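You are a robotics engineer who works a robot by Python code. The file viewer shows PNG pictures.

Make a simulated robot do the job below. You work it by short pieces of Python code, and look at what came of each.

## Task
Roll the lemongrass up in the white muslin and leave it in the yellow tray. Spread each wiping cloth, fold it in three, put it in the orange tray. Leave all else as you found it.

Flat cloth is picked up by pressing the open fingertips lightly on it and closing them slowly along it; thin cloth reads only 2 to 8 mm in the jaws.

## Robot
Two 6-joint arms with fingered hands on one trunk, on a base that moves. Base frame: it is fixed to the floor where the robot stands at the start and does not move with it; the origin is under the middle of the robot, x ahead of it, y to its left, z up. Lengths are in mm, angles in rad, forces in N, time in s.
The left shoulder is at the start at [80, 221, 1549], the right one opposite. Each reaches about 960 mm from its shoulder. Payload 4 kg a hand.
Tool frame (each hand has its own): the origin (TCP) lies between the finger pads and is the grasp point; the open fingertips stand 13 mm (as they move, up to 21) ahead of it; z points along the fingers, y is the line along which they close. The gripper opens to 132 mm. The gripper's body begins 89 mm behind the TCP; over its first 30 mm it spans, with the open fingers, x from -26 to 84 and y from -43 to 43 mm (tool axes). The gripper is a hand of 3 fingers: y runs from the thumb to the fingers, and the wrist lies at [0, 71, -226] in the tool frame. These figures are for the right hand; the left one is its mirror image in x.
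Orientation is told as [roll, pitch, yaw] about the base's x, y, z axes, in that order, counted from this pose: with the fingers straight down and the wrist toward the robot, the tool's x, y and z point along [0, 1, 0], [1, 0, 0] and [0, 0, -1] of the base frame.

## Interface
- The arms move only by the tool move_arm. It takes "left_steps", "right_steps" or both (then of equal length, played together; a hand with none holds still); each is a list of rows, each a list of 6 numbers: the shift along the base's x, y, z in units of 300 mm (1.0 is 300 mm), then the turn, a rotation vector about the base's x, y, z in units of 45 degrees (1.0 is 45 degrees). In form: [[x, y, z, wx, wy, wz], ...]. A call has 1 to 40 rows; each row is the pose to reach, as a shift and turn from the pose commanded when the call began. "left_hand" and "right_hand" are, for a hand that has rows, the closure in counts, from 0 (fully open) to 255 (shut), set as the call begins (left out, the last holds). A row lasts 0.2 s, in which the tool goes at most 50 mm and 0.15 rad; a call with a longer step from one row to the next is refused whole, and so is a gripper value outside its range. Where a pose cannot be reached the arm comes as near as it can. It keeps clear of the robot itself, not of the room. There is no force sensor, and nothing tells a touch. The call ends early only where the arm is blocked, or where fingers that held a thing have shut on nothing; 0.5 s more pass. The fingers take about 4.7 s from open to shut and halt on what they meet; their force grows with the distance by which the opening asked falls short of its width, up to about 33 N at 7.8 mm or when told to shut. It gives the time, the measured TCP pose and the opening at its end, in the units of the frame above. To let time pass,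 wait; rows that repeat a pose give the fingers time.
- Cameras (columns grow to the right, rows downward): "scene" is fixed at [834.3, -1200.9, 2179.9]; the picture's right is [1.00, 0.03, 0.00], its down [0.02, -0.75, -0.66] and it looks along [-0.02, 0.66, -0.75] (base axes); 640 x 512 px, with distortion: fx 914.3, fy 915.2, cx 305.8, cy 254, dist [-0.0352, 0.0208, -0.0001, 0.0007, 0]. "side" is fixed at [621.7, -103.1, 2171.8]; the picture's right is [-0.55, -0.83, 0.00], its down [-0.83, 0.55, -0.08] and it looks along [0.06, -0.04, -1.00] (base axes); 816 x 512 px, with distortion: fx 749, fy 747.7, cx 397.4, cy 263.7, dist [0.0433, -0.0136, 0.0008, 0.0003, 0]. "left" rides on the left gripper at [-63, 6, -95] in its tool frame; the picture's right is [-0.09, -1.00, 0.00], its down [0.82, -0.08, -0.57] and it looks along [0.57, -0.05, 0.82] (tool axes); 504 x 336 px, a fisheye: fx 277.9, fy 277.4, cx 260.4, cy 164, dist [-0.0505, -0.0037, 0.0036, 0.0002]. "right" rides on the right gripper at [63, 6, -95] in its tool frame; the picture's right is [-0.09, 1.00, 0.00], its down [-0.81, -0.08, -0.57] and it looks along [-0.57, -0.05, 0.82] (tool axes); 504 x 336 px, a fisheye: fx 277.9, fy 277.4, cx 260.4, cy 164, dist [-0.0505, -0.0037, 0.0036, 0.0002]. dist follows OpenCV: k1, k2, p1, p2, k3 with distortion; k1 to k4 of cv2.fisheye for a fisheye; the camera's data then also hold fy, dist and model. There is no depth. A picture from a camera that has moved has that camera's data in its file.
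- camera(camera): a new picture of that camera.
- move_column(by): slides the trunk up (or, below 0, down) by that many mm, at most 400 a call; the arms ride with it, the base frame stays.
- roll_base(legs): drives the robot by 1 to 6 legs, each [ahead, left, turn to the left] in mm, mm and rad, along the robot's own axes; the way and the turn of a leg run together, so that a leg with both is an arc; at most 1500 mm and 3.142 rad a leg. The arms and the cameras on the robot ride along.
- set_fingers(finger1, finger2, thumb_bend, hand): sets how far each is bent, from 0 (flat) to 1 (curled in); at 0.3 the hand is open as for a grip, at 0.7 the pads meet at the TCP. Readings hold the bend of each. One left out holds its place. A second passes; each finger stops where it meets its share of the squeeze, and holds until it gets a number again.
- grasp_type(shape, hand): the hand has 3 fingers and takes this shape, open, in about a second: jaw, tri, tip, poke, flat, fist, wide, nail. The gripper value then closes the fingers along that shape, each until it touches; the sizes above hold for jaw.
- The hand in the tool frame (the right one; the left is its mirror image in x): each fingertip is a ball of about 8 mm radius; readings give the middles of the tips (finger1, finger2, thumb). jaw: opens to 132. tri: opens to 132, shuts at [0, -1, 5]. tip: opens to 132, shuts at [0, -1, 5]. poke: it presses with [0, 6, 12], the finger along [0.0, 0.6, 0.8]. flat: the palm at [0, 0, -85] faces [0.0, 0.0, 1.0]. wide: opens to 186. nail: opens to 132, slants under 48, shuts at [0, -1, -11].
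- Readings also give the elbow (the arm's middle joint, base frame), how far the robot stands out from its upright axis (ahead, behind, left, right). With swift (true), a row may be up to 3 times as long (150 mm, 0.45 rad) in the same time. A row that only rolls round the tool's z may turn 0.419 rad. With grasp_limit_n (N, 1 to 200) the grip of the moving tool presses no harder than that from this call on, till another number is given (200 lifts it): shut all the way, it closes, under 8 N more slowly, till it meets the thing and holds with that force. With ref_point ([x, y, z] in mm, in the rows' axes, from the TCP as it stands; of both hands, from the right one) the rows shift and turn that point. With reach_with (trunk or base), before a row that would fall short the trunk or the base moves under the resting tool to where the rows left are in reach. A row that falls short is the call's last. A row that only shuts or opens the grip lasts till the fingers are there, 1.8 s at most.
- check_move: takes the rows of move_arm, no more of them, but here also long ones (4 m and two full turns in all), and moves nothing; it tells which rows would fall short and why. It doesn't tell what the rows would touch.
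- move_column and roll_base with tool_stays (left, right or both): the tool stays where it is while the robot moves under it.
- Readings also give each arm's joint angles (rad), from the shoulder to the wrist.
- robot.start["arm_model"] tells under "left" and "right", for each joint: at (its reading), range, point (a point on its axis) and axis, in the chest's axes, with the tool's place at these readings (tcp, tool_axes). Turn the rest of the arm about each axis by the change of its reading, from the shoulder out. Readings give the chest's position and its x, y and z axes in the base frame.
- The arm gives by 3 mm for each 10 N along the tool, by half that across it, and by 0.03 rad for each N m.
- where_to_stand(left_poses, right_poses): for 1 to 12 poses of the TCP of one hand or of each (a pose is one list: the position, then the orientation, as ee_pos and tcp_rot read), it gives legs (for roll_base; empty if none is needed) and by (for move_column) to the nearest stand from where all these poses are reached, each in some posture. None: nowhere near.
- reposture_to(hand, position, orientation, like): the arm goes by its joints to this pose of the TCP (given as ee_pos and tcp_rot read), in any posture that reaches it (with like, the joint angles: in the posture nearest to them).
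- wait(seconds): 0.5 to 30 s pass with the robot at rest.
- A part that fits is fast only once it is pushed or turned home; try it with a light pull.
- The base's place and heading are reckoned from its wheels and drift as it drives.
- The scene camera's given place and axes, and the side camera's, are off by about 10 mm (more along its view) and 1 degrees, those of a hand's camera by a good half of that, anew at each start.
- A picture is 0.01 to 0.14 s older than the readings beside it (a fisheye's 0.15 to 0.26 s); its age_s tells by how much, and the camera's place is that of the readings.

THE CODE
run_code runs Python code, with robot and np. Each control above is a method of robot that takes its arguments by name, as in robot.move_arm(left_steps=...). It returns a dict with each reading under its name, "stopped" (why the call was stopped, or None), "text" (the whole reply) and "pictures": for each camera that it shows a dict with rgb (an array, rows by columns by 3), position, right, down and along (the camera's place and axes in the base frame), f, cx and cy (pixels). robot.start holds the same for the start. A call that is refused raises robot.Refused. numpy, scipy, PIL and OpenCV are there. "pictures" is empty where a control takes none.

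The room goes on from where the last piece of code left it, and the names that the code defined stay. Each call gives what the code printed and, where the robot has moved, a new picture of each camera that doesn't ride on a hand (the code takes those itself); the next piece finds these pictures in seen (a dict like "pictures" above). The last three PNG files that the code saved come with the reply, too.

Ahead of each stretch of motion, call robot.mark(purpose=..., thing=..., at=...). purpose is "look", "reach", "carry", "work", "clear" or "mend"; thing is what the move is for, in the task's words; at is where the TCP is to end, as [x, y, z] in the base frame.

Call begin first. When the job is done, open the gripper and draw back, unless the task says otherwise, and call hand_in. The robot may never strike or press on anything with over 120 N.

Request:
begin()

```text
The code runs in /workdir/runs/start0.
t: 0.0
left_ee_pos: [673.9, 109.3, 1053.3]
left_tcp_rot: [0.002, 0.002, 0.0]
left_opening: 131.8
left_shape: jaw
left_bend: [0.3, 0.3, 0.3]
left_fingertips: [[-11.9, 73.8, 5.0], [11.9, 73.7, 5.1], [-0.2, -75.4, 4.3]]
left_joint angles: [-0.166, 1.07, 0.0, 0.251, 0.117, -2.009, 0.178]
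left_elbow: [422.0, 163.0, 1403.0]
right_ee_pos: [558.9, -388.9, 924.3]
right_tcp_rot: [0.0, 0.0, 0.0]
right_opening: 131.8
right_shape: jaw
right_bend: [0.3, 0.3, 0.3]
right_fingertips: [[12.0, 74.5, 5.0], [-11.7, 74.4, 5.0], [0.0, -74.6, 4.1]]
right_joint angles: [0.298, 0.604, 0.0, 0.754, -0.209, -2.021, -0.325]
right_elbow: [313.0, -292.0, 1262.0]
trunk travel left (down, up): [-802.0, 38.0]
robot x, y, heading: [2.1, 1.0, 0.005]
stands out: [800.0, 290.0, 300.0, 440.0]
chest position: [5.8, -1.2, 1549.1]
chest axes: [[1.0, 0.0, -0.0038], [0.0, 1.0, 0.0008], [0.0038, -0.0008, 1.0]]
at 0 s; pictures: scene, side
```

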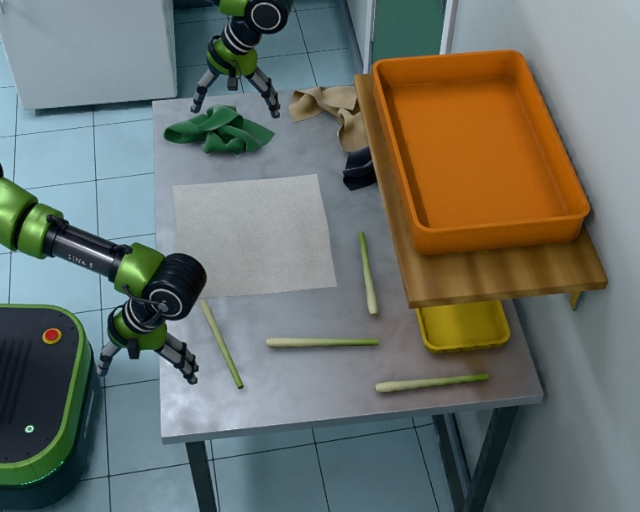

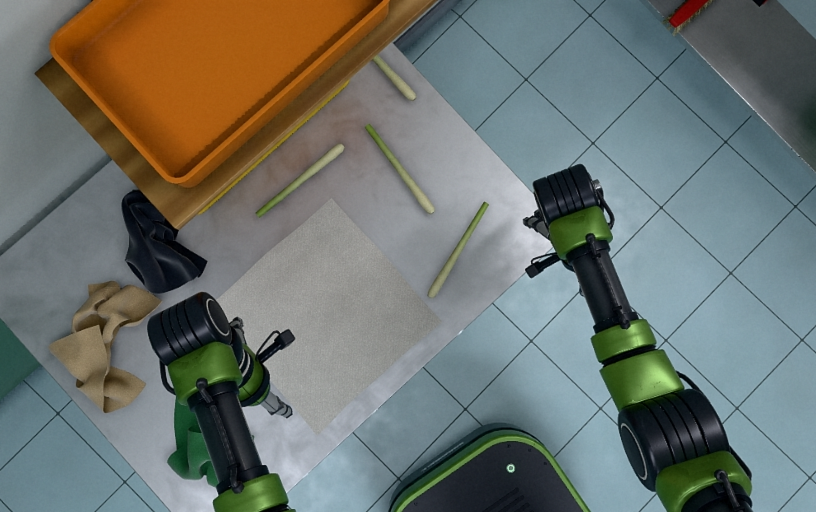

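```python
import numpy as np, cv2, json
from PIL import Image
print(robot.start.keys())
for k,v in robot.start.items():
    if k not in('pictures',): print(k, v if k!='text' else '')
P=robot.start['pictures']
for k,v in P.items():
    print(k,{a:(b if a!='rgb' else b.shape) for a,b in v.items()})
    Image.fromarray(v['rgb']).resize((v['rgb'].shape[1]*2,v['rgb'].shape[0]*2),Image.LANCZOS).save(k+'2.png')
```

```text
dict_keys(['stopped', 'text', 't', 'left_ee_pos', 'left_tcp_rot', 'left_opening', 'left_shape', 'left_bend', 'left_fingertips', 'left_joint angles', 'left_elbow', 'right_ee_pos', 'right_tcp_rot', 'right_opening', 'right_shape', 'right_bend', 'right_fingertips', 'right_joint angles', 'right_elbow', 'trunk travel left (down, up)', 'robot x, y, heading', 'stands out', 'chest position', 'chest axes', 'pictures', 'arm_model'])
stopped None
text 
t 0.0
left_ee_pos [673.9, 109.3, 1053.3]
left_tcp_rot [0.002, 0.002, 0.0]
left_opening 131.8
left_shape jaw
left_bend [0.3, 0.3, 0.3]
left_fingertips [[-11.9, 73.8, 5.0], [11.9, 73.7, 5.1], [-0.2, -75.4, 4.3]]
left_joint angles [-0.166, 1.07, 0.0, 0.251, 0.117, -2.009, 0.178]
left_elbow [422.0, 163.0, 1403.0]
right_ee_pos [558.9, -388.9, 924.3]
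right_tcp_rot [0.0, 0.0, 0.0]
right_opening 131.8
right_shape jaw
right_bend [0.3, 0.3, 0.3]
right_fingertips [[12.0, 74.5, 5.0], [-11.7, 74.4, 5.0], [0.0, -74.6, 4.1]]
right_joint angles [0.298, 0.604, 0.0, 0.754, -0.209, -2.021, -0.325]
right_elbow [313.0, -292.0, 1262.0]
trunk travel left (down, up) [-802.0, 38.0]
robot x, y, heading [2.1, 1.0, 0.005]
stands out [800.0, 290.0, 300.0, 440.0]
chest position [5.8, -1.2, 1549.1]
chest axes [[1.0, 0.0, -0.0038], [0.0, 1.0, 0.0008], [0.0038, -0.0008, 1.0]]
arm_model {'left': {'at': [-0.16633, 1.07024, 0.0, 0.25185, 0.11729, -2.00835, 0.17802], 'range': [[-1.8675, 1.8675], [-1.15192, 2.16421], [0.0, 0.0], [0.03491, 2.56563], [-2.86234, 2.86234], [-2.00713, 2.00713], [-3.00197, 3.00197]], 'point': [[73.8, 222.1, 103.9], [74.2, 222.1, 0.2], [171.7, 205.7, -53.4], [417.1, 164.5, -145.1], [512.8, 148.4, -208.4], [735.3, 111.1, -264.8], [690.6, 111.0, -318.7]], 'axis': [[-0.0038, 0.0008, 1.0], [-0.1655, -0.9862, 0.0002], [0.0, 0.0, 0.0], [-0.1655, -0.9862, 0.0002], [-0.9568, 0.1606, 0.2424], [-0.1364, -0.9841, 0.1136], [0.6381, 0.0005, 0.77]], 'slides': [False, False, False, False, False, False, False], 'tcp': [666.0, 110.9, -490.8], 'tool_axes': [[0.0, 1.0, -0.0006], [1.0, 0.0, 0.0062], [0.0062, -0.0006, -1.0]]}, 'right': {'at': [0.29758, 0.60388, 0.0, 0.75381, -0.21031, -2.02127, -0.32411], 'range': [[-1.8675, 1.8675], [-1.15192, 2.16421], [0.0, 0.0], [0.03491, 2.56563], [-2.86234, 2.86234], [-2.00713, 2.00713], [-3.00197, 3.00197]], 'point': [[73.8, -219.5, 104.2], [74.2, -219.6, 0.6], [135.6, -238.4, -91.8], [308.7, -291.4, -285.6], [403.5, -320.5, -345.4], [621.0, -387.2, -393.8], [576.4, -387.3, -447.7]], 'axis': [[0.0038, -0.0008, -1.0], [-0.2933, -0.956, -0.0003], [0.0, 0.0, 0.0], [-0.2933, -0.956, -0.0003], [0.9352, -0.2868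, -0.2078], [-0.2454, -0.9478, 0.2039], [-0.6371, -0.0009, -0.7708]], 'slides': [False, False, False, False, False, False, False], 'tcp': [551.9, -387.4, -619.9], 'tool_axes': [[-0.0001, 1.0, -0.001], [1.0, 0.0001, 0.0074], [0.0074, -0.001, -1.0]]}}
scene {'position': array([  834.3, -1200.9,  2179.9]), 'right': array([0.9997, 0.0261, 0.    ]), 'down': array([ 0.0197, -0.7546, -0.6558]), 'along': array([-0.0171,  0.6556, -0.7549]), 'f': 914.3, 'cx': 305.8, 'cy': 254.0, 'fy': 915.2, 'dist': array([-0.0352,  0.0208, -0.0001,  0.0007,  0.    ]), 'model': 'radial', 'age_s': 0.038, 'rgb': (512, 640, 3)}
right {'position': array([ 564.9, -326.4, 1019.3]), 'right': array([ 9.956e-01, -9.380e-02, -3.000e-04]), 'down': array([-0.0767, -0.8155,  0.5737]), 'along': array([-0.0541, -0.5711, -0.8191]), 'f': 277.9, 'cx': 260.4, 'cy': 164.0, 'fy': 277.4, 'dist': array([-0.0505, -0.0037,  0.0036,  0.0002]), 'model': 'fisheye', 'age_s': 0.244, 'rgb': (336, 504, 3)}
left {'position': array([ 680.4,   44.8, 1147.5]), 'right': array([-0.9958, -0.0917,  0.0014]), 'down': array([-0.074 ,  0.8135,  0.5769]), 'along': array([-0.054 ,  0.5743, -0.8168]), 'f': 277.9, 'cx': 260.4, 'cy': 164.0, 'fy': 277.4, 'dist': array([-0.0505, -0.0037,  0.0036,  0.0002]), 'model': 'fisheye', 'age_s': 0.242, 'rgb': (336, 504, 3)}
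side {'position': array([ 621.7, -103.1, 2171.8]), 'right': array([-0.5541, -0.8324,  0.    ]), 'down': array([-0.83  ,  0.5525, -0.0769]), 'along': array([ 0.064 , -0.0426, -0.997 ]), 'f': 749.0, 'cx': 397.4, 'cy': 263.7, 'fy': 747.7, 'dist': array([ 0.0433, -0.0136,  0.0008,  0.0003,  0.    ]), 'model': 'radial', 'age_s': 0.041, 'rgb': (512, 816, 3)}
at 0 s; pictures: right2.png, left2.png, side2.png
```

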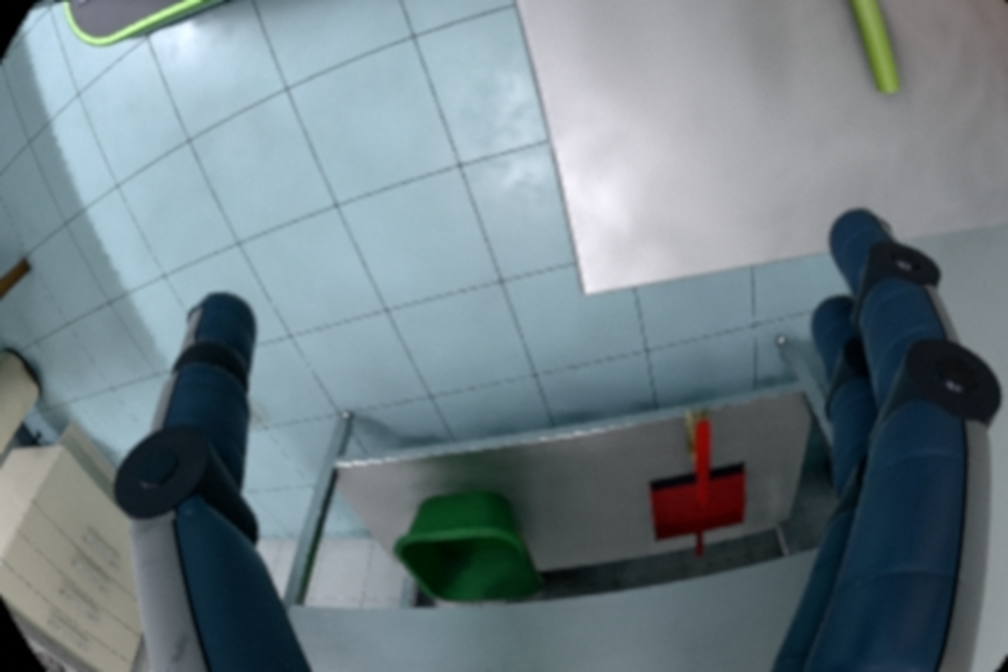

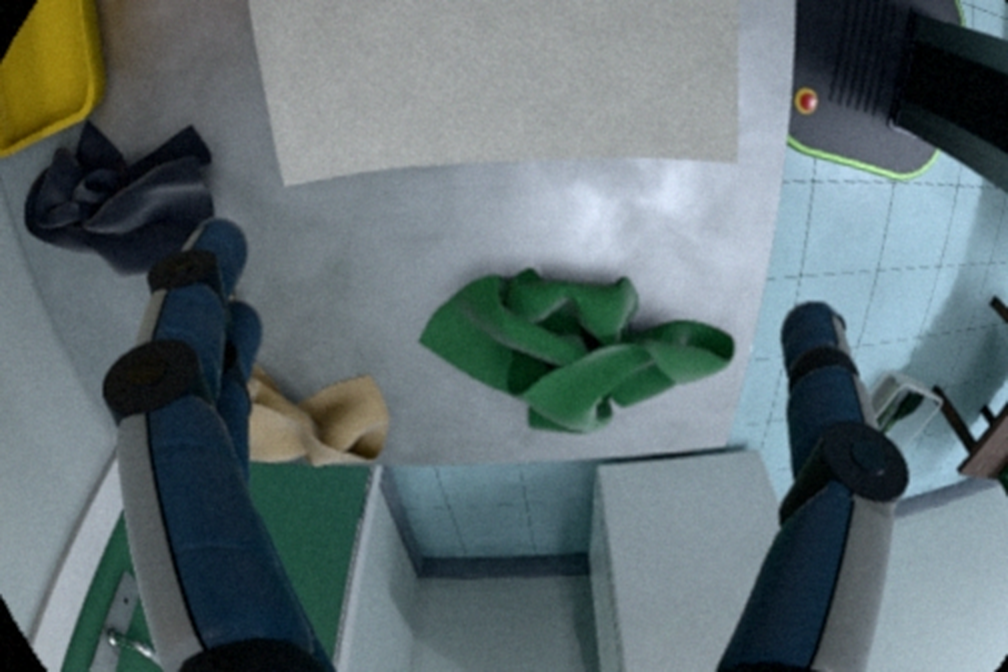

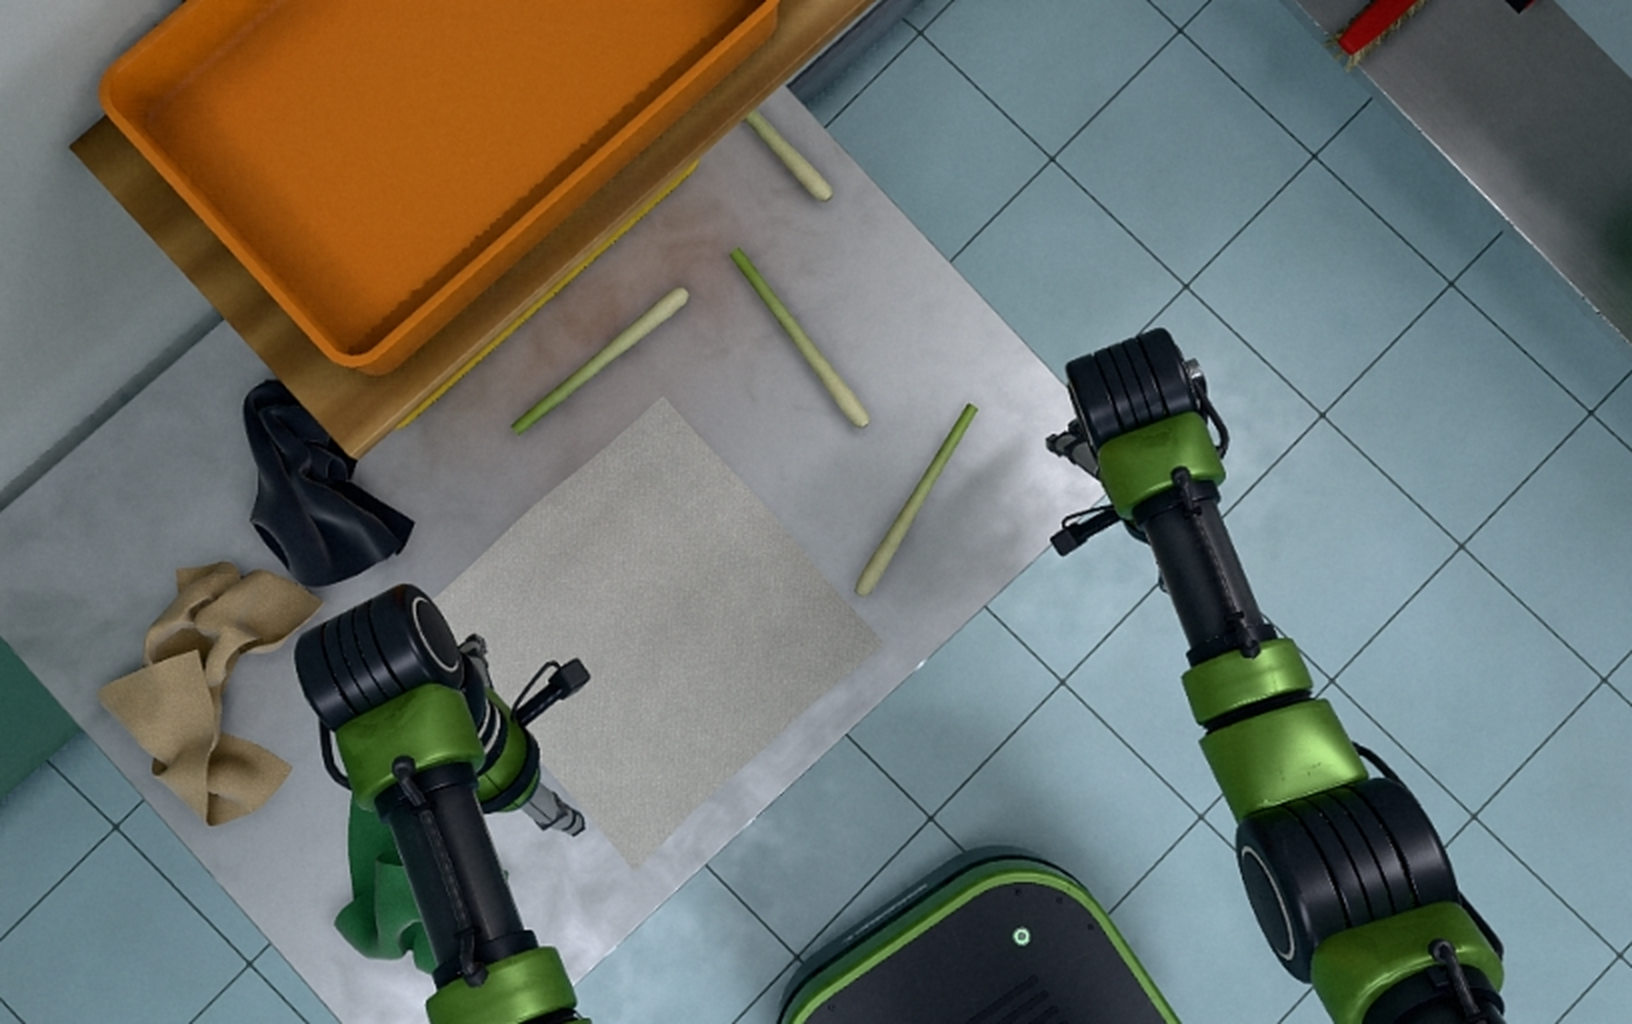

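View /workdir/runs/start0/scene2.png

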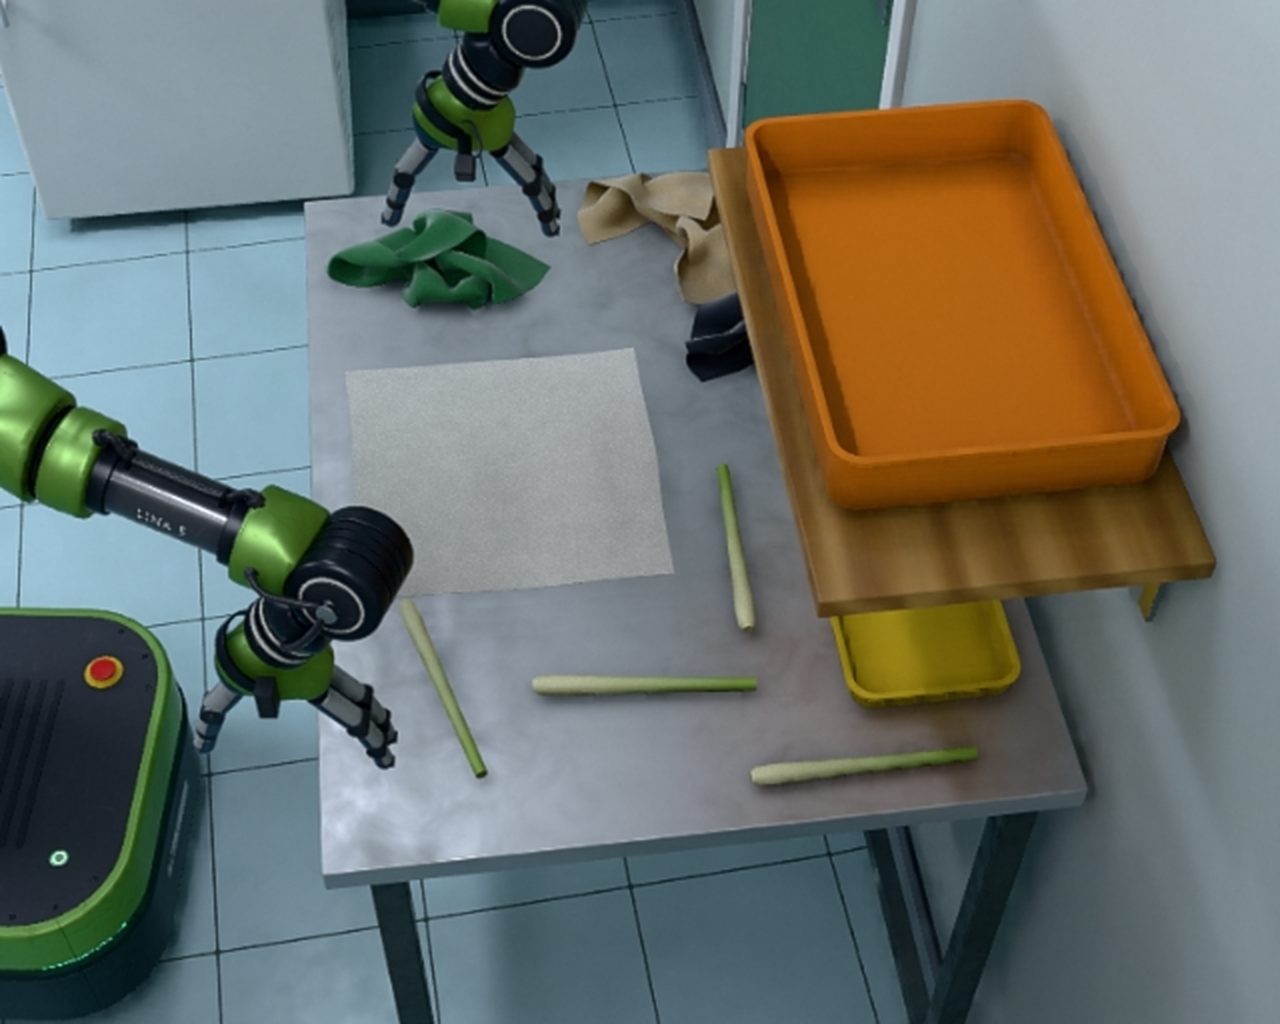

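```python
import numpy as np, cv2
from scipy.spatial.transform import Rotation as Rot
np.set_printoptions(precision=1,suppress=True,linewidth=150)
def Kof(c): return np.array([[c['f'],0,c['cx']],[0,c['fy'],c['cy']],[0,0,1.]])
def Rof(c): return np.array([c['right'],c['down'],c['along']],float)
def ray(c,u,v):
    p=np.array([[[u,v]]],float)
    if c['model']=='fisheye': q=cv2.fisheye.undistortPoints(p,Kof(c),np.array(c['dist'],float))[0,0]
    else: q=cv2.undistortPoints(p,Kof(c),np.array(c['dist'],float))[0,0]
    d=Rof(c).T@np.array([q[0],q[1],1.]); return np.array(c['position'],float),d/np.linalg.norm(d)
def proj(c,Pw):
    Pw=np.atleast_2d(np.array(Pw,float)); X=(Pw-c['position'])@Rof(c).T
    if c['model']=='fisheye':
        r=np.hypot(X[:,0],X[:,1]); th=np.arctan2(r,X[:,2]); k=c['dist']
        td=th*(1+k[0]*th**2+k[1]*th**4+k[2]*th**6+k[3]*th**8); s=td/np.maximum(r,1e-9)
        return np.c_[c['f']*X[:,0]*s+c['cx'],c['fy']*X[:,1]*s+c['cy']]
    return cv2.projectPoints(X,np.zeros(3),np.zeros(3),Kof(c),np.array(c['dist'],float))[0][:,0]
def onz(c,u,v,z):
    o,d=ray(c,u,v); return o+d*(z-o[2])/d[2]
def tri(*obs):
    A=np.zeros((3,3));b=np.zeros(3);rs=[]
    for c,u,v in obs:
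        o,d=ray(c,u,v);M=np.eye(3)-np.outer(d,d);A+=M;b+=M@o;rs.append((o,M))
    X=np.linalg.solve(A,b); return X,[round(float(np.linalg.norm(M@(X-o))),1) for o,M in rs]
P0=robot.start['pictures'];sc,sd,L0,R0=P0['scene'],P0['side'],P0['left'],P0['right']
pts={'mus far right':[(sc,674,573),(sd,664,397)],
'mus near left':[(sc,346,372),(sd,637,870),(L0,737,162)],
'mus far left':[(sc,634,348),(L0,285,186)],
'A thick':[(sc,746,629),(sd,686,293)],'A thin':[(sc,723,465),(sd,514,431)],
'B thick':[(sc,533,685),(sd,865,424)],'B thin':[(sc,756,683),(sd,735,251)],
'C thick':[(sc,406,602),(sd,861,593)],'C thin':[(sc,482,775),(sd,973,407),(R0,889,90)],
'D thick':[(sc,752,776),(sd,828,197)],
'shelf fl':[(sc,709,150),(sd,354,457)],
'tab near right':[(sc,323,876),(R0,586,293)],
'tab near left':[(sc,305,202),(L0,727,446)],
'green corner':[(sc,550,267),(L0,419,341)],
'navy corner':[(sc,702,381),(sd,414,523),(L0,193,125)],
'tan corner':[(sc,587,245),(sd,291,767)],
'tray fl':[(sc,750,128),(sd,362,368)],
'tray bl':[(sc,1037,103),(sd,103,88)],
}
for k,o in pts.items(): print(k,*tri(*[(c,u/2-.25,v/2-.25) for c,u,v in o]))
```

```text
mus far right [ 865.9 -127.4  854.9] [2.0, 2.0]
mus near left [535.5 122.7 853.1] [10.3, 3.4, 10.5]
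mus far left [816.7 164.5 854.7] [6.6, 6.6]
A thick [ 931.7 -194.9  860.2] [2.5, 2.5]
A thin [912.   -1.1 866.6] [1.3, 1.3]
B thick [ 744.2 -262.1  861. ] [4.3, 4.3]
B thin [ 939.7 -252.4  857.4] [2.7, 2.7]
C thick [ 622.9 -175.7  864.6] [3.6, 3.6]
C thin [ 703.  -351.7  845.6] [4.2, 6.2, 5.0]
D thick [ 934.3 -348.9  856.7] [3.1, 3.1]
shelf fl [ 884.7   70.5 1190.6] [0.3, 0.3]
tab near right [ 576.7 -442.   833.6] [3.0, 3.0]
tab near left [443.7 414.7 819.5] [16.6, 16.6]
green corner [726.5 241.2 896.2] [6.7, 6.7]
navy corner [890.3 122.3 847.3] [7.1, 7.9, 10.1]
tan corner [770.4 313.3 871.9] [2.9, 2.9]
tray fl [ 914.9   26.6 1247.6] [1.3, 1.3]
tray bl [1154.9   65.5 1247.9] [2.8, 2.8]
at 0 s; pictures: none, as the robot has not moved
```

```python
def Rtool(rpy):
    R0_=np.array([[0,1,0],[1,0,0],[0,0,-1.]]).T
    return Rot.from_euler('xyz',rpy).as_matrix()@R0_
def tips(r,h):
    R=Rtool(r[h+'_tcp_rot']);return np.array(r[h+'_ee_pos'])+np.array(r[h+'_fingertips'])@R.T
from PIL import ImageDraw
def crop(c,box,s=4,pts=None,grid=10,gamma=1.0):
    x0,y0,x1,y1=box
    a=c['rgb']
    if gamma!=1: a=(255*(a/255.)**gamma).astype(np.uint8)
    im=Image.fromarray(a).crop(box).resize(((x1-x0)*s,(y1-y0)*s),Image.BICUBIC)
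    d=ImageDraw.Draw(im)
    if grid:
        for x in range((x0//grid+1)*grid,x1,grid):
            X=(x-x0+.5)*s; d.line([X,0,X,6],fill='yellow')
            if x%(2*grid)==0:d.text((X-8,7),str(x),fill='yellow')
        for y in range((y0//grid+1)*grid,y1,grid):
            Y=(y-y0+.5)*s; d.line([0,Y,6,Y],fill='yellow')
            if y%(2*grid)==0:d.text((8,Y-5),str(y),fill='yellow')
    if pts is not None:
        for u,v in pts:
            X=(u-x0+.5)*s;Y=(v-y0+.5)*s; d.ellipse([X-2,Y-2,X+2,Y+2],outline='red')
    return im
def hcat(ims):
    W=sum(i.width for i in ims);H=max(i.height for i in ims);o=Image.new('RGB',(W,H));x=0
    for i in ims:o.paste(i,(x,0));x+=i.width
    return o
def vcat(ims):
    W=max(i.width for i in ims);H=sum(i.height for i in ims);o=Image.new('RGB',(W,H));y=0
    for i in ims:o.paste(i,(0,y));y+=i.height
    return o
T=np.r_[tips(robot.start,'left'),tips(robot.start,'right')]
print(T)
for c in (sc,sd,L0,R0): print(proj(c,T))
vcat([crop(sc,(170,70,310,130),8,proj(sc,T),gamma=.7),crop(sc,(80,340,220,400),8,proj(sc,T),gamma=.7)]).save('a.png')
hcat([crop(sd,(220,300,310,430),7,proj(sd,T),gamma=.7),crop(sd,(510,190,600,320),7,proj(sd,T),gamma=.7)]).save('b.png')
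vcat([crop(L0,(40,80,480,220),3,proj(L0,T[:3]),gamma=.7),crop(R0,(40,80,480,220),3,proj(R0,T[3:]),gamma=.7)]).save('c.png')
```

```text
[[ 747.7   97.4 1048.1]
 [ 747.6  121.2 1048.1]
 [ 598.5  109.1 1049.2]
 [ 633.4 -376.9  919.3]
 [ 633.3 -400.6  919.3]
 [ 484.3 -388.9  920.2]]
[[277.6 125.9]
 [278.1 117.5]
 [198.6 120. ]
 [196.3 376.8]
 [194.7 389.1]
 [104.6 380.5]]
[[238.7 325.7]
 [225.3 334.7]
 [286.5 414.4]
 [529.1 225.3]
 [540.8 217.6]
 [586.  295.1]]
[[ 101.1  120.9]
 [ 110.6  163.7]
 [ 412.3  167.3]
 [ 337.  -259.1]
 [ 337.2 -266.3]
 [ 451.6 -217.7]]
[[ 541.9 -513.8]
 [ 525.5 -521.8]
 [ 243.4 -614.6]
 [ 421.9  116.6]
 [ 412.7  159.7]
 [ 109.9  164.6]]
at 0 s; pictures: a.png, b.png, c.png
```

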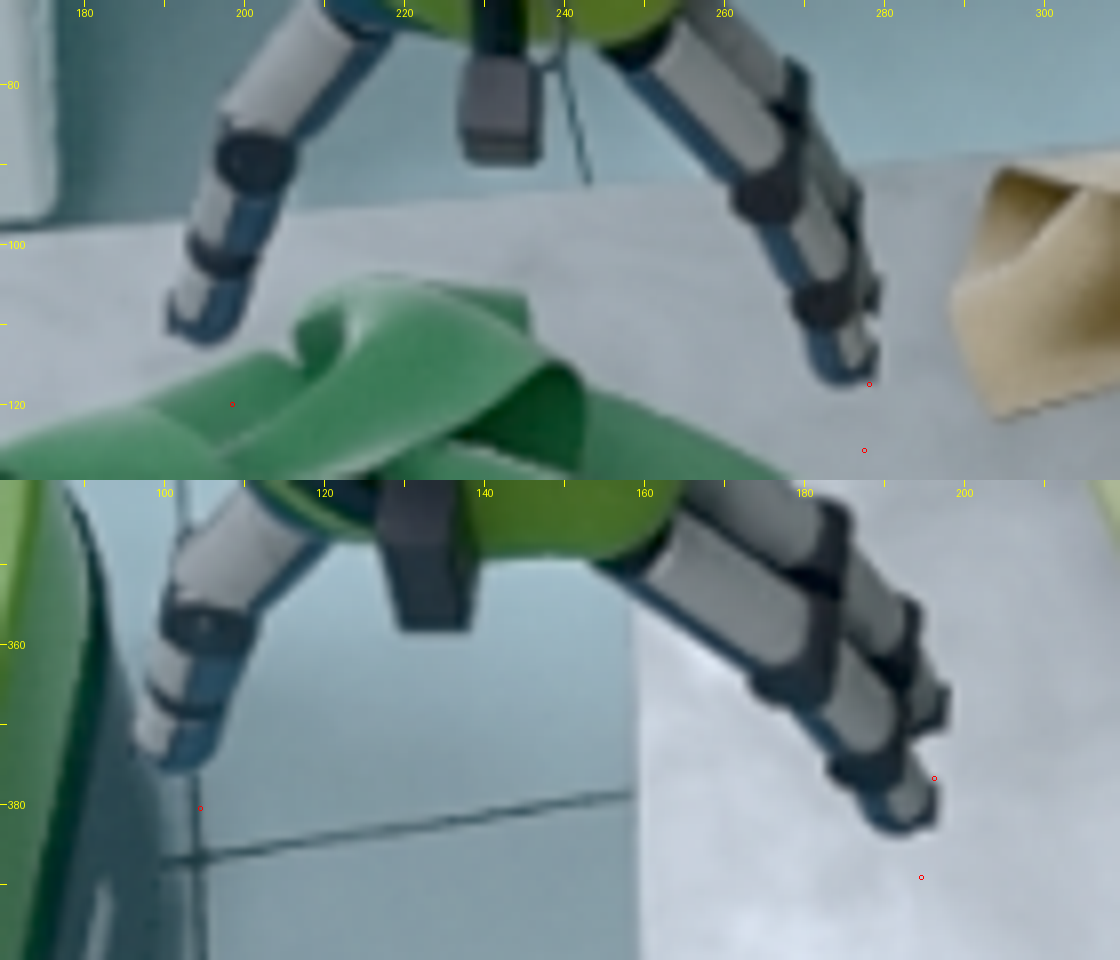

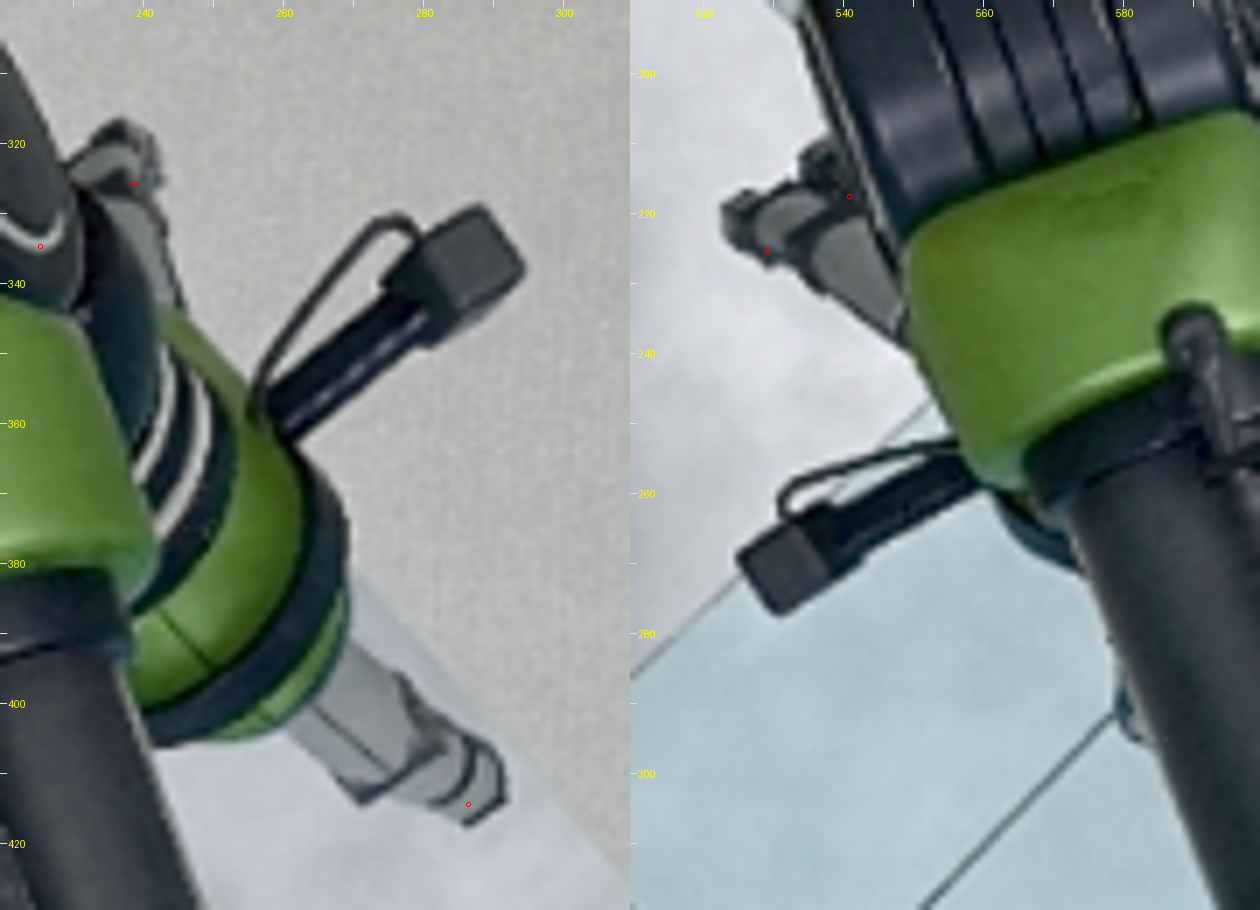

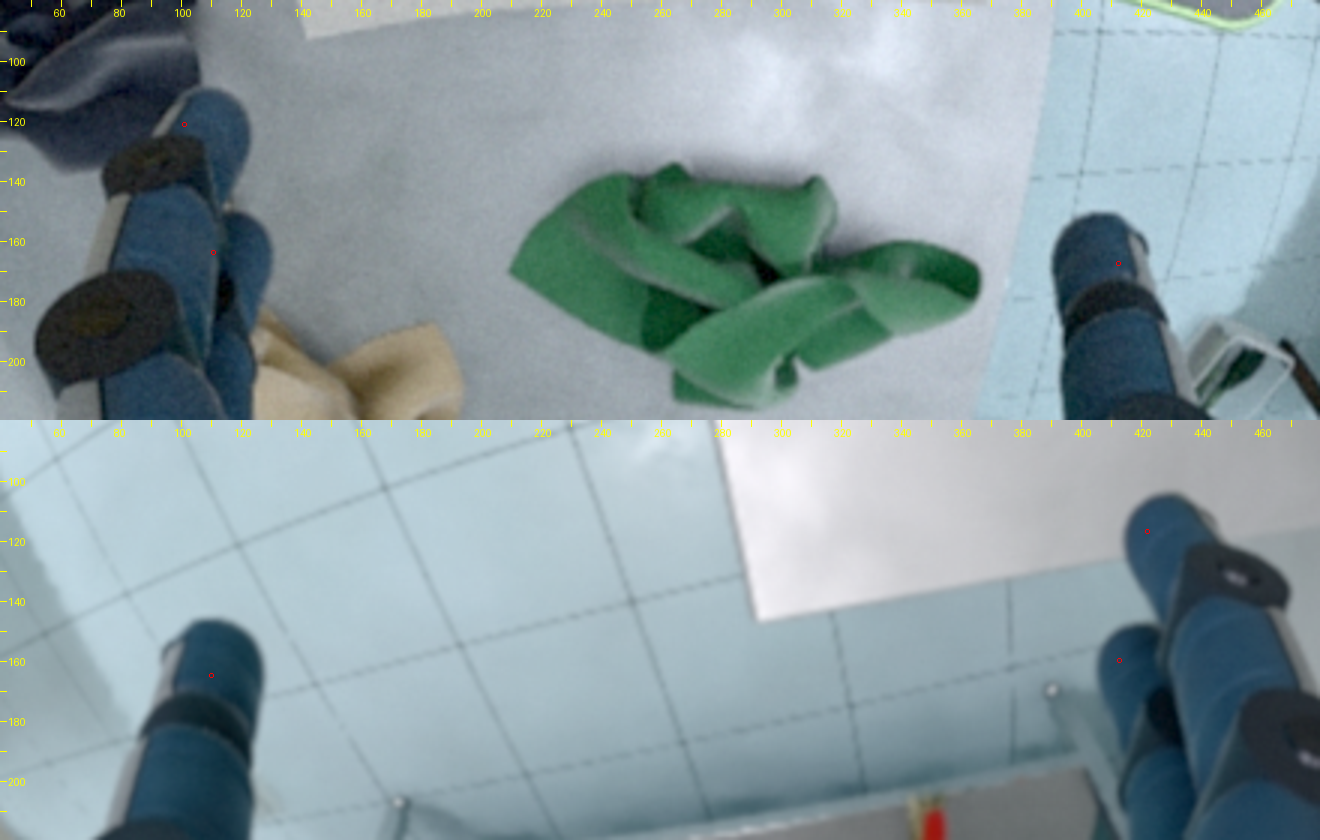

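```python
def tiles(lst,r=14,s=8,gamma=.8,ncol=6):
    ims=[]
    for c,u,v in lst:
        u=int(round(u));v=int(round(v))
        im=crop(c,(u-r,v-r,u+r,v+r),s,grid=5,gamma=gamma); ims.append(im)
    return vcat([hcat(ims[i:i+ncol]) for i in range(0,len(ims),ncol)])
lst=[]
for k in ['mus far right','mus near left','mus far left','shelf fl','tab near right','tab near left','navy corner','C thin']:
    for c,u,v in pts[k]: lst.append((c,u/2,v/2))
lst+= [(sd,441,320),(sc,542,396),(sd,35,73),(sc,410,305),(sc,607,281)]
tiles(lst).save('a.png')
```

```text
at 0 s; pictures: a.png
```

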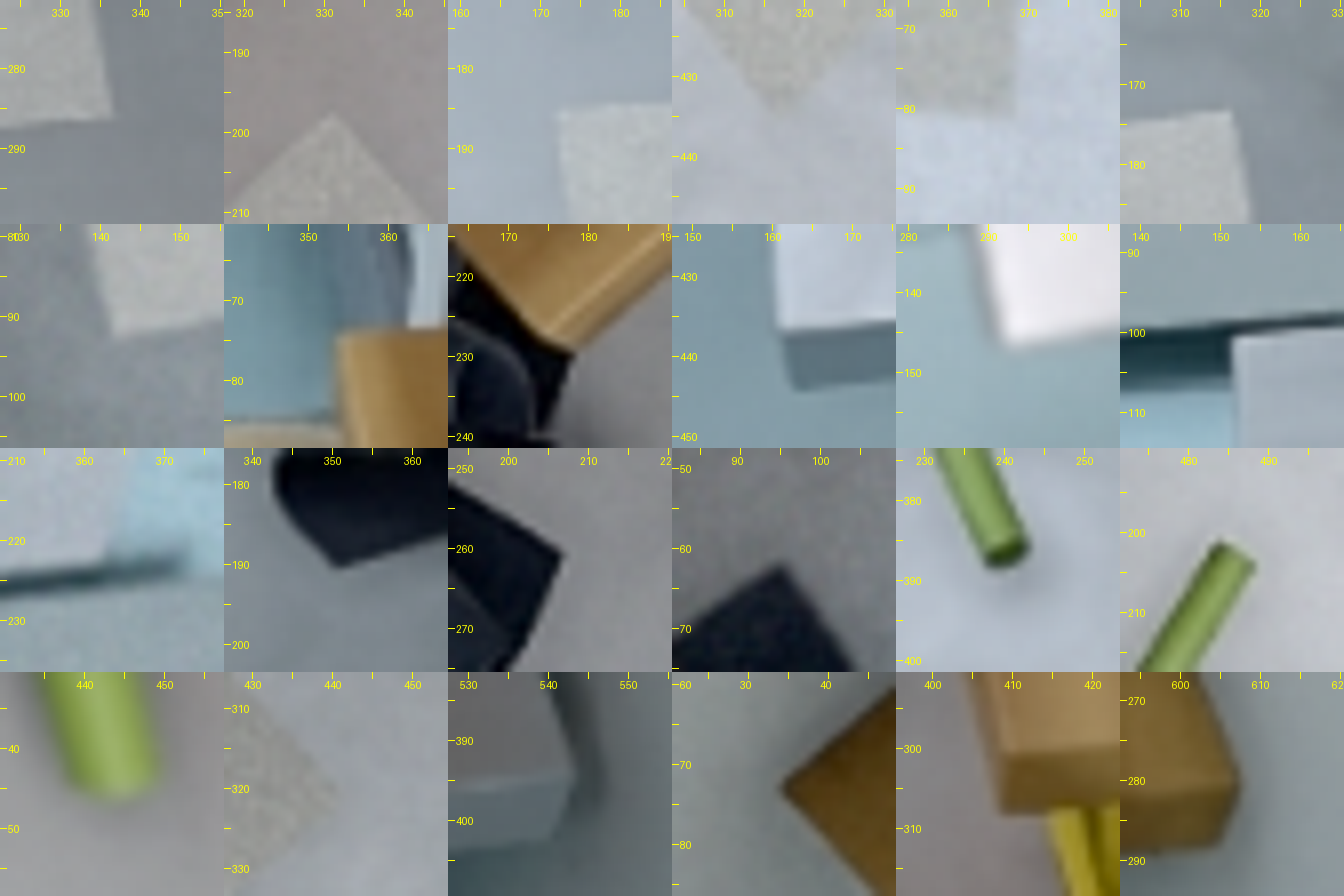

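```python
from scipy.optimize import least_squares
CAMS=['scene','side','left','right']
CORR={k:np.zeros(6) for k in CAMS}
def fix(c,name,corr=None):
    p=(CORR if corr is None else corr)[name]
    R=Rof(c); R2=Rot.from_rotvec(p[:3]).as_matrix()@R
    d=dict(c); d['right'],d['down'],d['along']=R2; d['position']=np.array(c['position'],float)+R.T@p[3:]; d['name']=name
    return d
OBS=[] # (kind, init/known xyz or height above the table, [(name,cam,u,v,sigma)])
def known(X,*o): OBS.append(('k',np.array(X,float),o))
def ontab(h,*o): OBS.append(('t',h,o))
def free(*o): OBS.append(('f',None,o))
S=lambda u,v,s=.6:('scene',sc,u,v,s); D=lambda u,v,s=.6:('side',sd,u,v,s)
LL=lambda u,v,s=1.:('left',L0,u,v,s); RR=lambda u,v,s=1.:('right',R0,u,v,s)
known(T[0],S(274.7,113,1),D(237.3,321.7,1.5),LL(108.5,122.5,2.5))
known(T[1],LL(116.5,163.5,2.5))
known(T[2],S(195.3,108,1),D(286.5,411,1.5),LL(405.5,165.5,2.5))
known(T[3],S(193.6,366.5,1.5),D(527.5,221.5,1.5),RR(428.5,118,2.5))
known(T[4],S(191.8,379,1),D(538.5,213.8,2),RR(418.5,161,2.5))
known(T[5],S(101.3,371,1),D(583,291,2),RR(111,161,2.5))
ontab(1,S(336.7,286.1),D(331.2,197.6))
ontab(1,S(172.2,185.3),D(318,435,1),LL(368.3,81.3))
ontab(1,S(316.3,173.2),LL(141.8,92.8))
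free(S(353.7,74),D(176,228,1))
ontab(0,S(161,436.7),RR(292,147))
ontab(0,S(151.5,100.5),LL(362.5,222.5))
free(S(350.7,190.4),D(207,260.8),LL(95.3,61.8))
ontab(5,S(240.3,386.5),D(486.3,202.7),RR(444.3,43,2))
for k in ['A thick','A thin','B thick','B thin','C thick','D thick']:
    (c1,u1,v1),(c2,u2,v2)=pts[k]; ontab(9 if 'thick' in k else 5,S(u1/2-.5,v1/2-.7,1.3),D(u2/2-.5,v2/2-.5,1.3))
def BA(zt0=850,zsig=100):
    global CORR,ZT
    x0=[np.concatenate([CORR[k] for k in CAMS]),[zt0]]
    for kind,a,o in OBS:
        if kind=='t': x0.append(onz(fix(o[0][1],o[0][0]),o[0][2],o[0][3],zt0)[:2])
        if kind=='f': x0.append(tri(*[(fix(c,n),u,v) for n,c,u,v,s in o])[0])
    x0=np.concatenate(x0)
    def res(x,show=False):
        corr={k:x[6*i:6*i+6] for i,k in enumerate(CAMS)};zt=x[24];j=25;r=[[(zt-zt0)/zsig]]
        for k in CAMS:
            f=1 if k in('scene','side') else .6
            r.append(corr[k]/(f*np.array([.012,.012,.012,7,7,14])))
        for kind,a,o in OBS:
            if kind=='k':X=a
            elif kind=='t':X=np.r_[x[j:j+2],zt+a];j+=2
            else:X=x[j:j+3];j+=3
            es=[]
            for n,c,u,v,s in o:
                e=proj(fix(c,n,corr),X)[0]-[u,v];r.append(e/s);es.append((n,np.round(e,1).tolist()))
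            if show:print(kind,X,es)
        return np.concatenate(r)
    s=least_squares(res,x0,x_scale='jac',loss='soft_l1',f_scale=2);x=s.x
    CORR={k:x[6*i:6*i+6] for i,k in enumerate(CAMS)};ZT=x[24]
    res(x,True)
    cov=np.linalg.inv(s.jac.T@s.jac);print('ZT',ZT,np.sqrt(cov[24,24]))
    for k in CAMS:print(k,np.degrees(CORR[k][:3]).round(2).tolist(),CORR[k][3:])
BA()
def ortho(c,z,xr=(400,1300),yr=(-520,560),s=1.0,gamma=1.0,grid=50):
    # picture: up = +x, left = +y
    xs=np.arange(xr[1],xr[0],-1/s);ys=np.arange(yr[1],yr[0],-1/s)
    Y,X=np.meshgrid(ys,xs);Pw=np.c_[X.ravel(),Y.ravel(),np.full(X.size,z)]
    uv=proj(c,Pw).astype(np.float32)
    bad=((Pw-c['position'])@c['along'])<=0; uv[bad]=-10
    a=cv2.remap(c['rgb'],uv[:,0].reshape(X.shape),uv[:,1].reshape(X.shape),cv2.INTER_CUBIC)
    if gamma!=1:a=(255*(a/255.)**gamma).astype(np.uint8)
    im=Image.fromarray(a);d=ImageDraw.Draw(im)
    if grid:
        for x in range(int(np.ceil(xr[0]/grid))*grid,xr[1],grid):
            d.text((2,(xr[1]-x)*s-5),str(x),fill='yellow')
            for y in range(int(np.ceil(yr[0]/grid))*grid,yr[1],grid):
                u,v=(yr[1]-y)*s,(xr[1]-x)*s;d.line([u-2,v,u+2,v],fill='red');d.line([u,v-2,u,v+2],fill='red')
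        for y in range(int(np.ceil(yr[0]/grid))*grid,yr[1],grid): d.text(((yr[1]-y)*s-8,2),str(y),fill='yellow')
    return im
ortho(fix(sc,'scene'),ZT,gamma=.8).save('a.png');ortho(fix(sd,'side'),ZT,gamma=.8).save('b.png');ortho(fix(L0,'left'),ZT,gamma=.7).save('c.png')
```

```text
k [ 747.7   97.4 1048.1] [('scene', [-0.1, 0.7]), ('side', [0.7, 0.9]), ('left', [-0.6, -0.0])]
k [ 747.6  121.2 1048.1] [('left', [0.1, -0.2])]
k [ 598.5  109.1 1049.2] [('scene', [-0.4, -0.1]), ('side', [-0.4, -0.1]), ('left', [-0.7, 0.5])]
k [ 633.4 -376.9  919.3] [('scene', [-0.2, 0.2]), ('side', [-0.2, -0.4]), ('right', [0.4, -1.0])]
k [ 633.3 -400.6  919.3] [('scene', [0.0, 0.0]), ('side', [0.5, -0.4]), ('right', [0.3, -0.6])]
k [ 484.3 -388.9  920.2] [('scene', [-0.2, -0.4]), ('side', [1.3, -0.5]), ('right', [-0.1, 1.1])]
t [ 869.3 -127.   821.7] [('scene', [-0.0, -0.3]), ('side', [0.2, -0.1])]
t [528.1 129.1 821.7] [('scene', [-0.3, -0.0]), ('side', [-0.7, -0.2]), ('left', [-0.1, -0.3])]
t [826.5 171.6 821.7] [('scene', [0.1, -0.0]), ('left', [0.2, -0.1])]
f [ 889.5   77.  1159.8] [('scene', [-0.0, 0.0]), ('side', [-0.0, -0.0])]
t [ 577.4 -451.2  820.7] [('scene', [-0.2, -0.4]), ('right', [0.3, 0.6])]
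t [450.3 395.7 820.7] [('scene', [0.1, 0.2]), ('left', [0.4, 0.6])]
f [897.9 123.1 822.1] [('scene', [0.1, -0.1]), ('side', [0.0, -0.0]), ('left', [0.1, -0.1])]
t [ 703.8 -354.9  825.7] [('scene', [0.2, 0.2]), ('side', [-0.0, -0.1]), ('right', [-2.7, -1.3])]
t [ 934.9 -196.2  829.7] [('scene', [0.2, -0.2]), ('side', [0.2, 0.1])]
t [917.1   4.2 825.7] [('scene', [0.1, 0.8]), ('side', [-0.4, 0.4])]
t [ 744.1 -263.4  829.7] [('scene', [0.4, 0.2]), ('side', [0.2, 0.4])]
t [ 942.9 -254.3  825.7] [('scene', [0.4, 0.4]), ('side', [-0.1, 0.5])]
t [ 620.8 -174.2  829.7] [('scene', [-0.3, 0.4]), ('side', [-0.4, -0.1])]
t [ 936.3 -352.9  829.7] [('scene', [0.3, -0.1]), ('side', [0.2, 0.2])]
ZT 820.7190611644402 1.5483471432405365
scene [0.8, -0.19, -0.09] [-0.9 -3.   9.6]
side [0.22, -0.08, -0.28] [ 0.5  1.2 -2.1]
left [0.12, -0.35, -0.16] [-0.6  0.1 -7.2]
right [0.23, 0.07, 0.61] [-2.  -0.   2.6]
at 0 s; pictures: a.png, b.png, c.png
```

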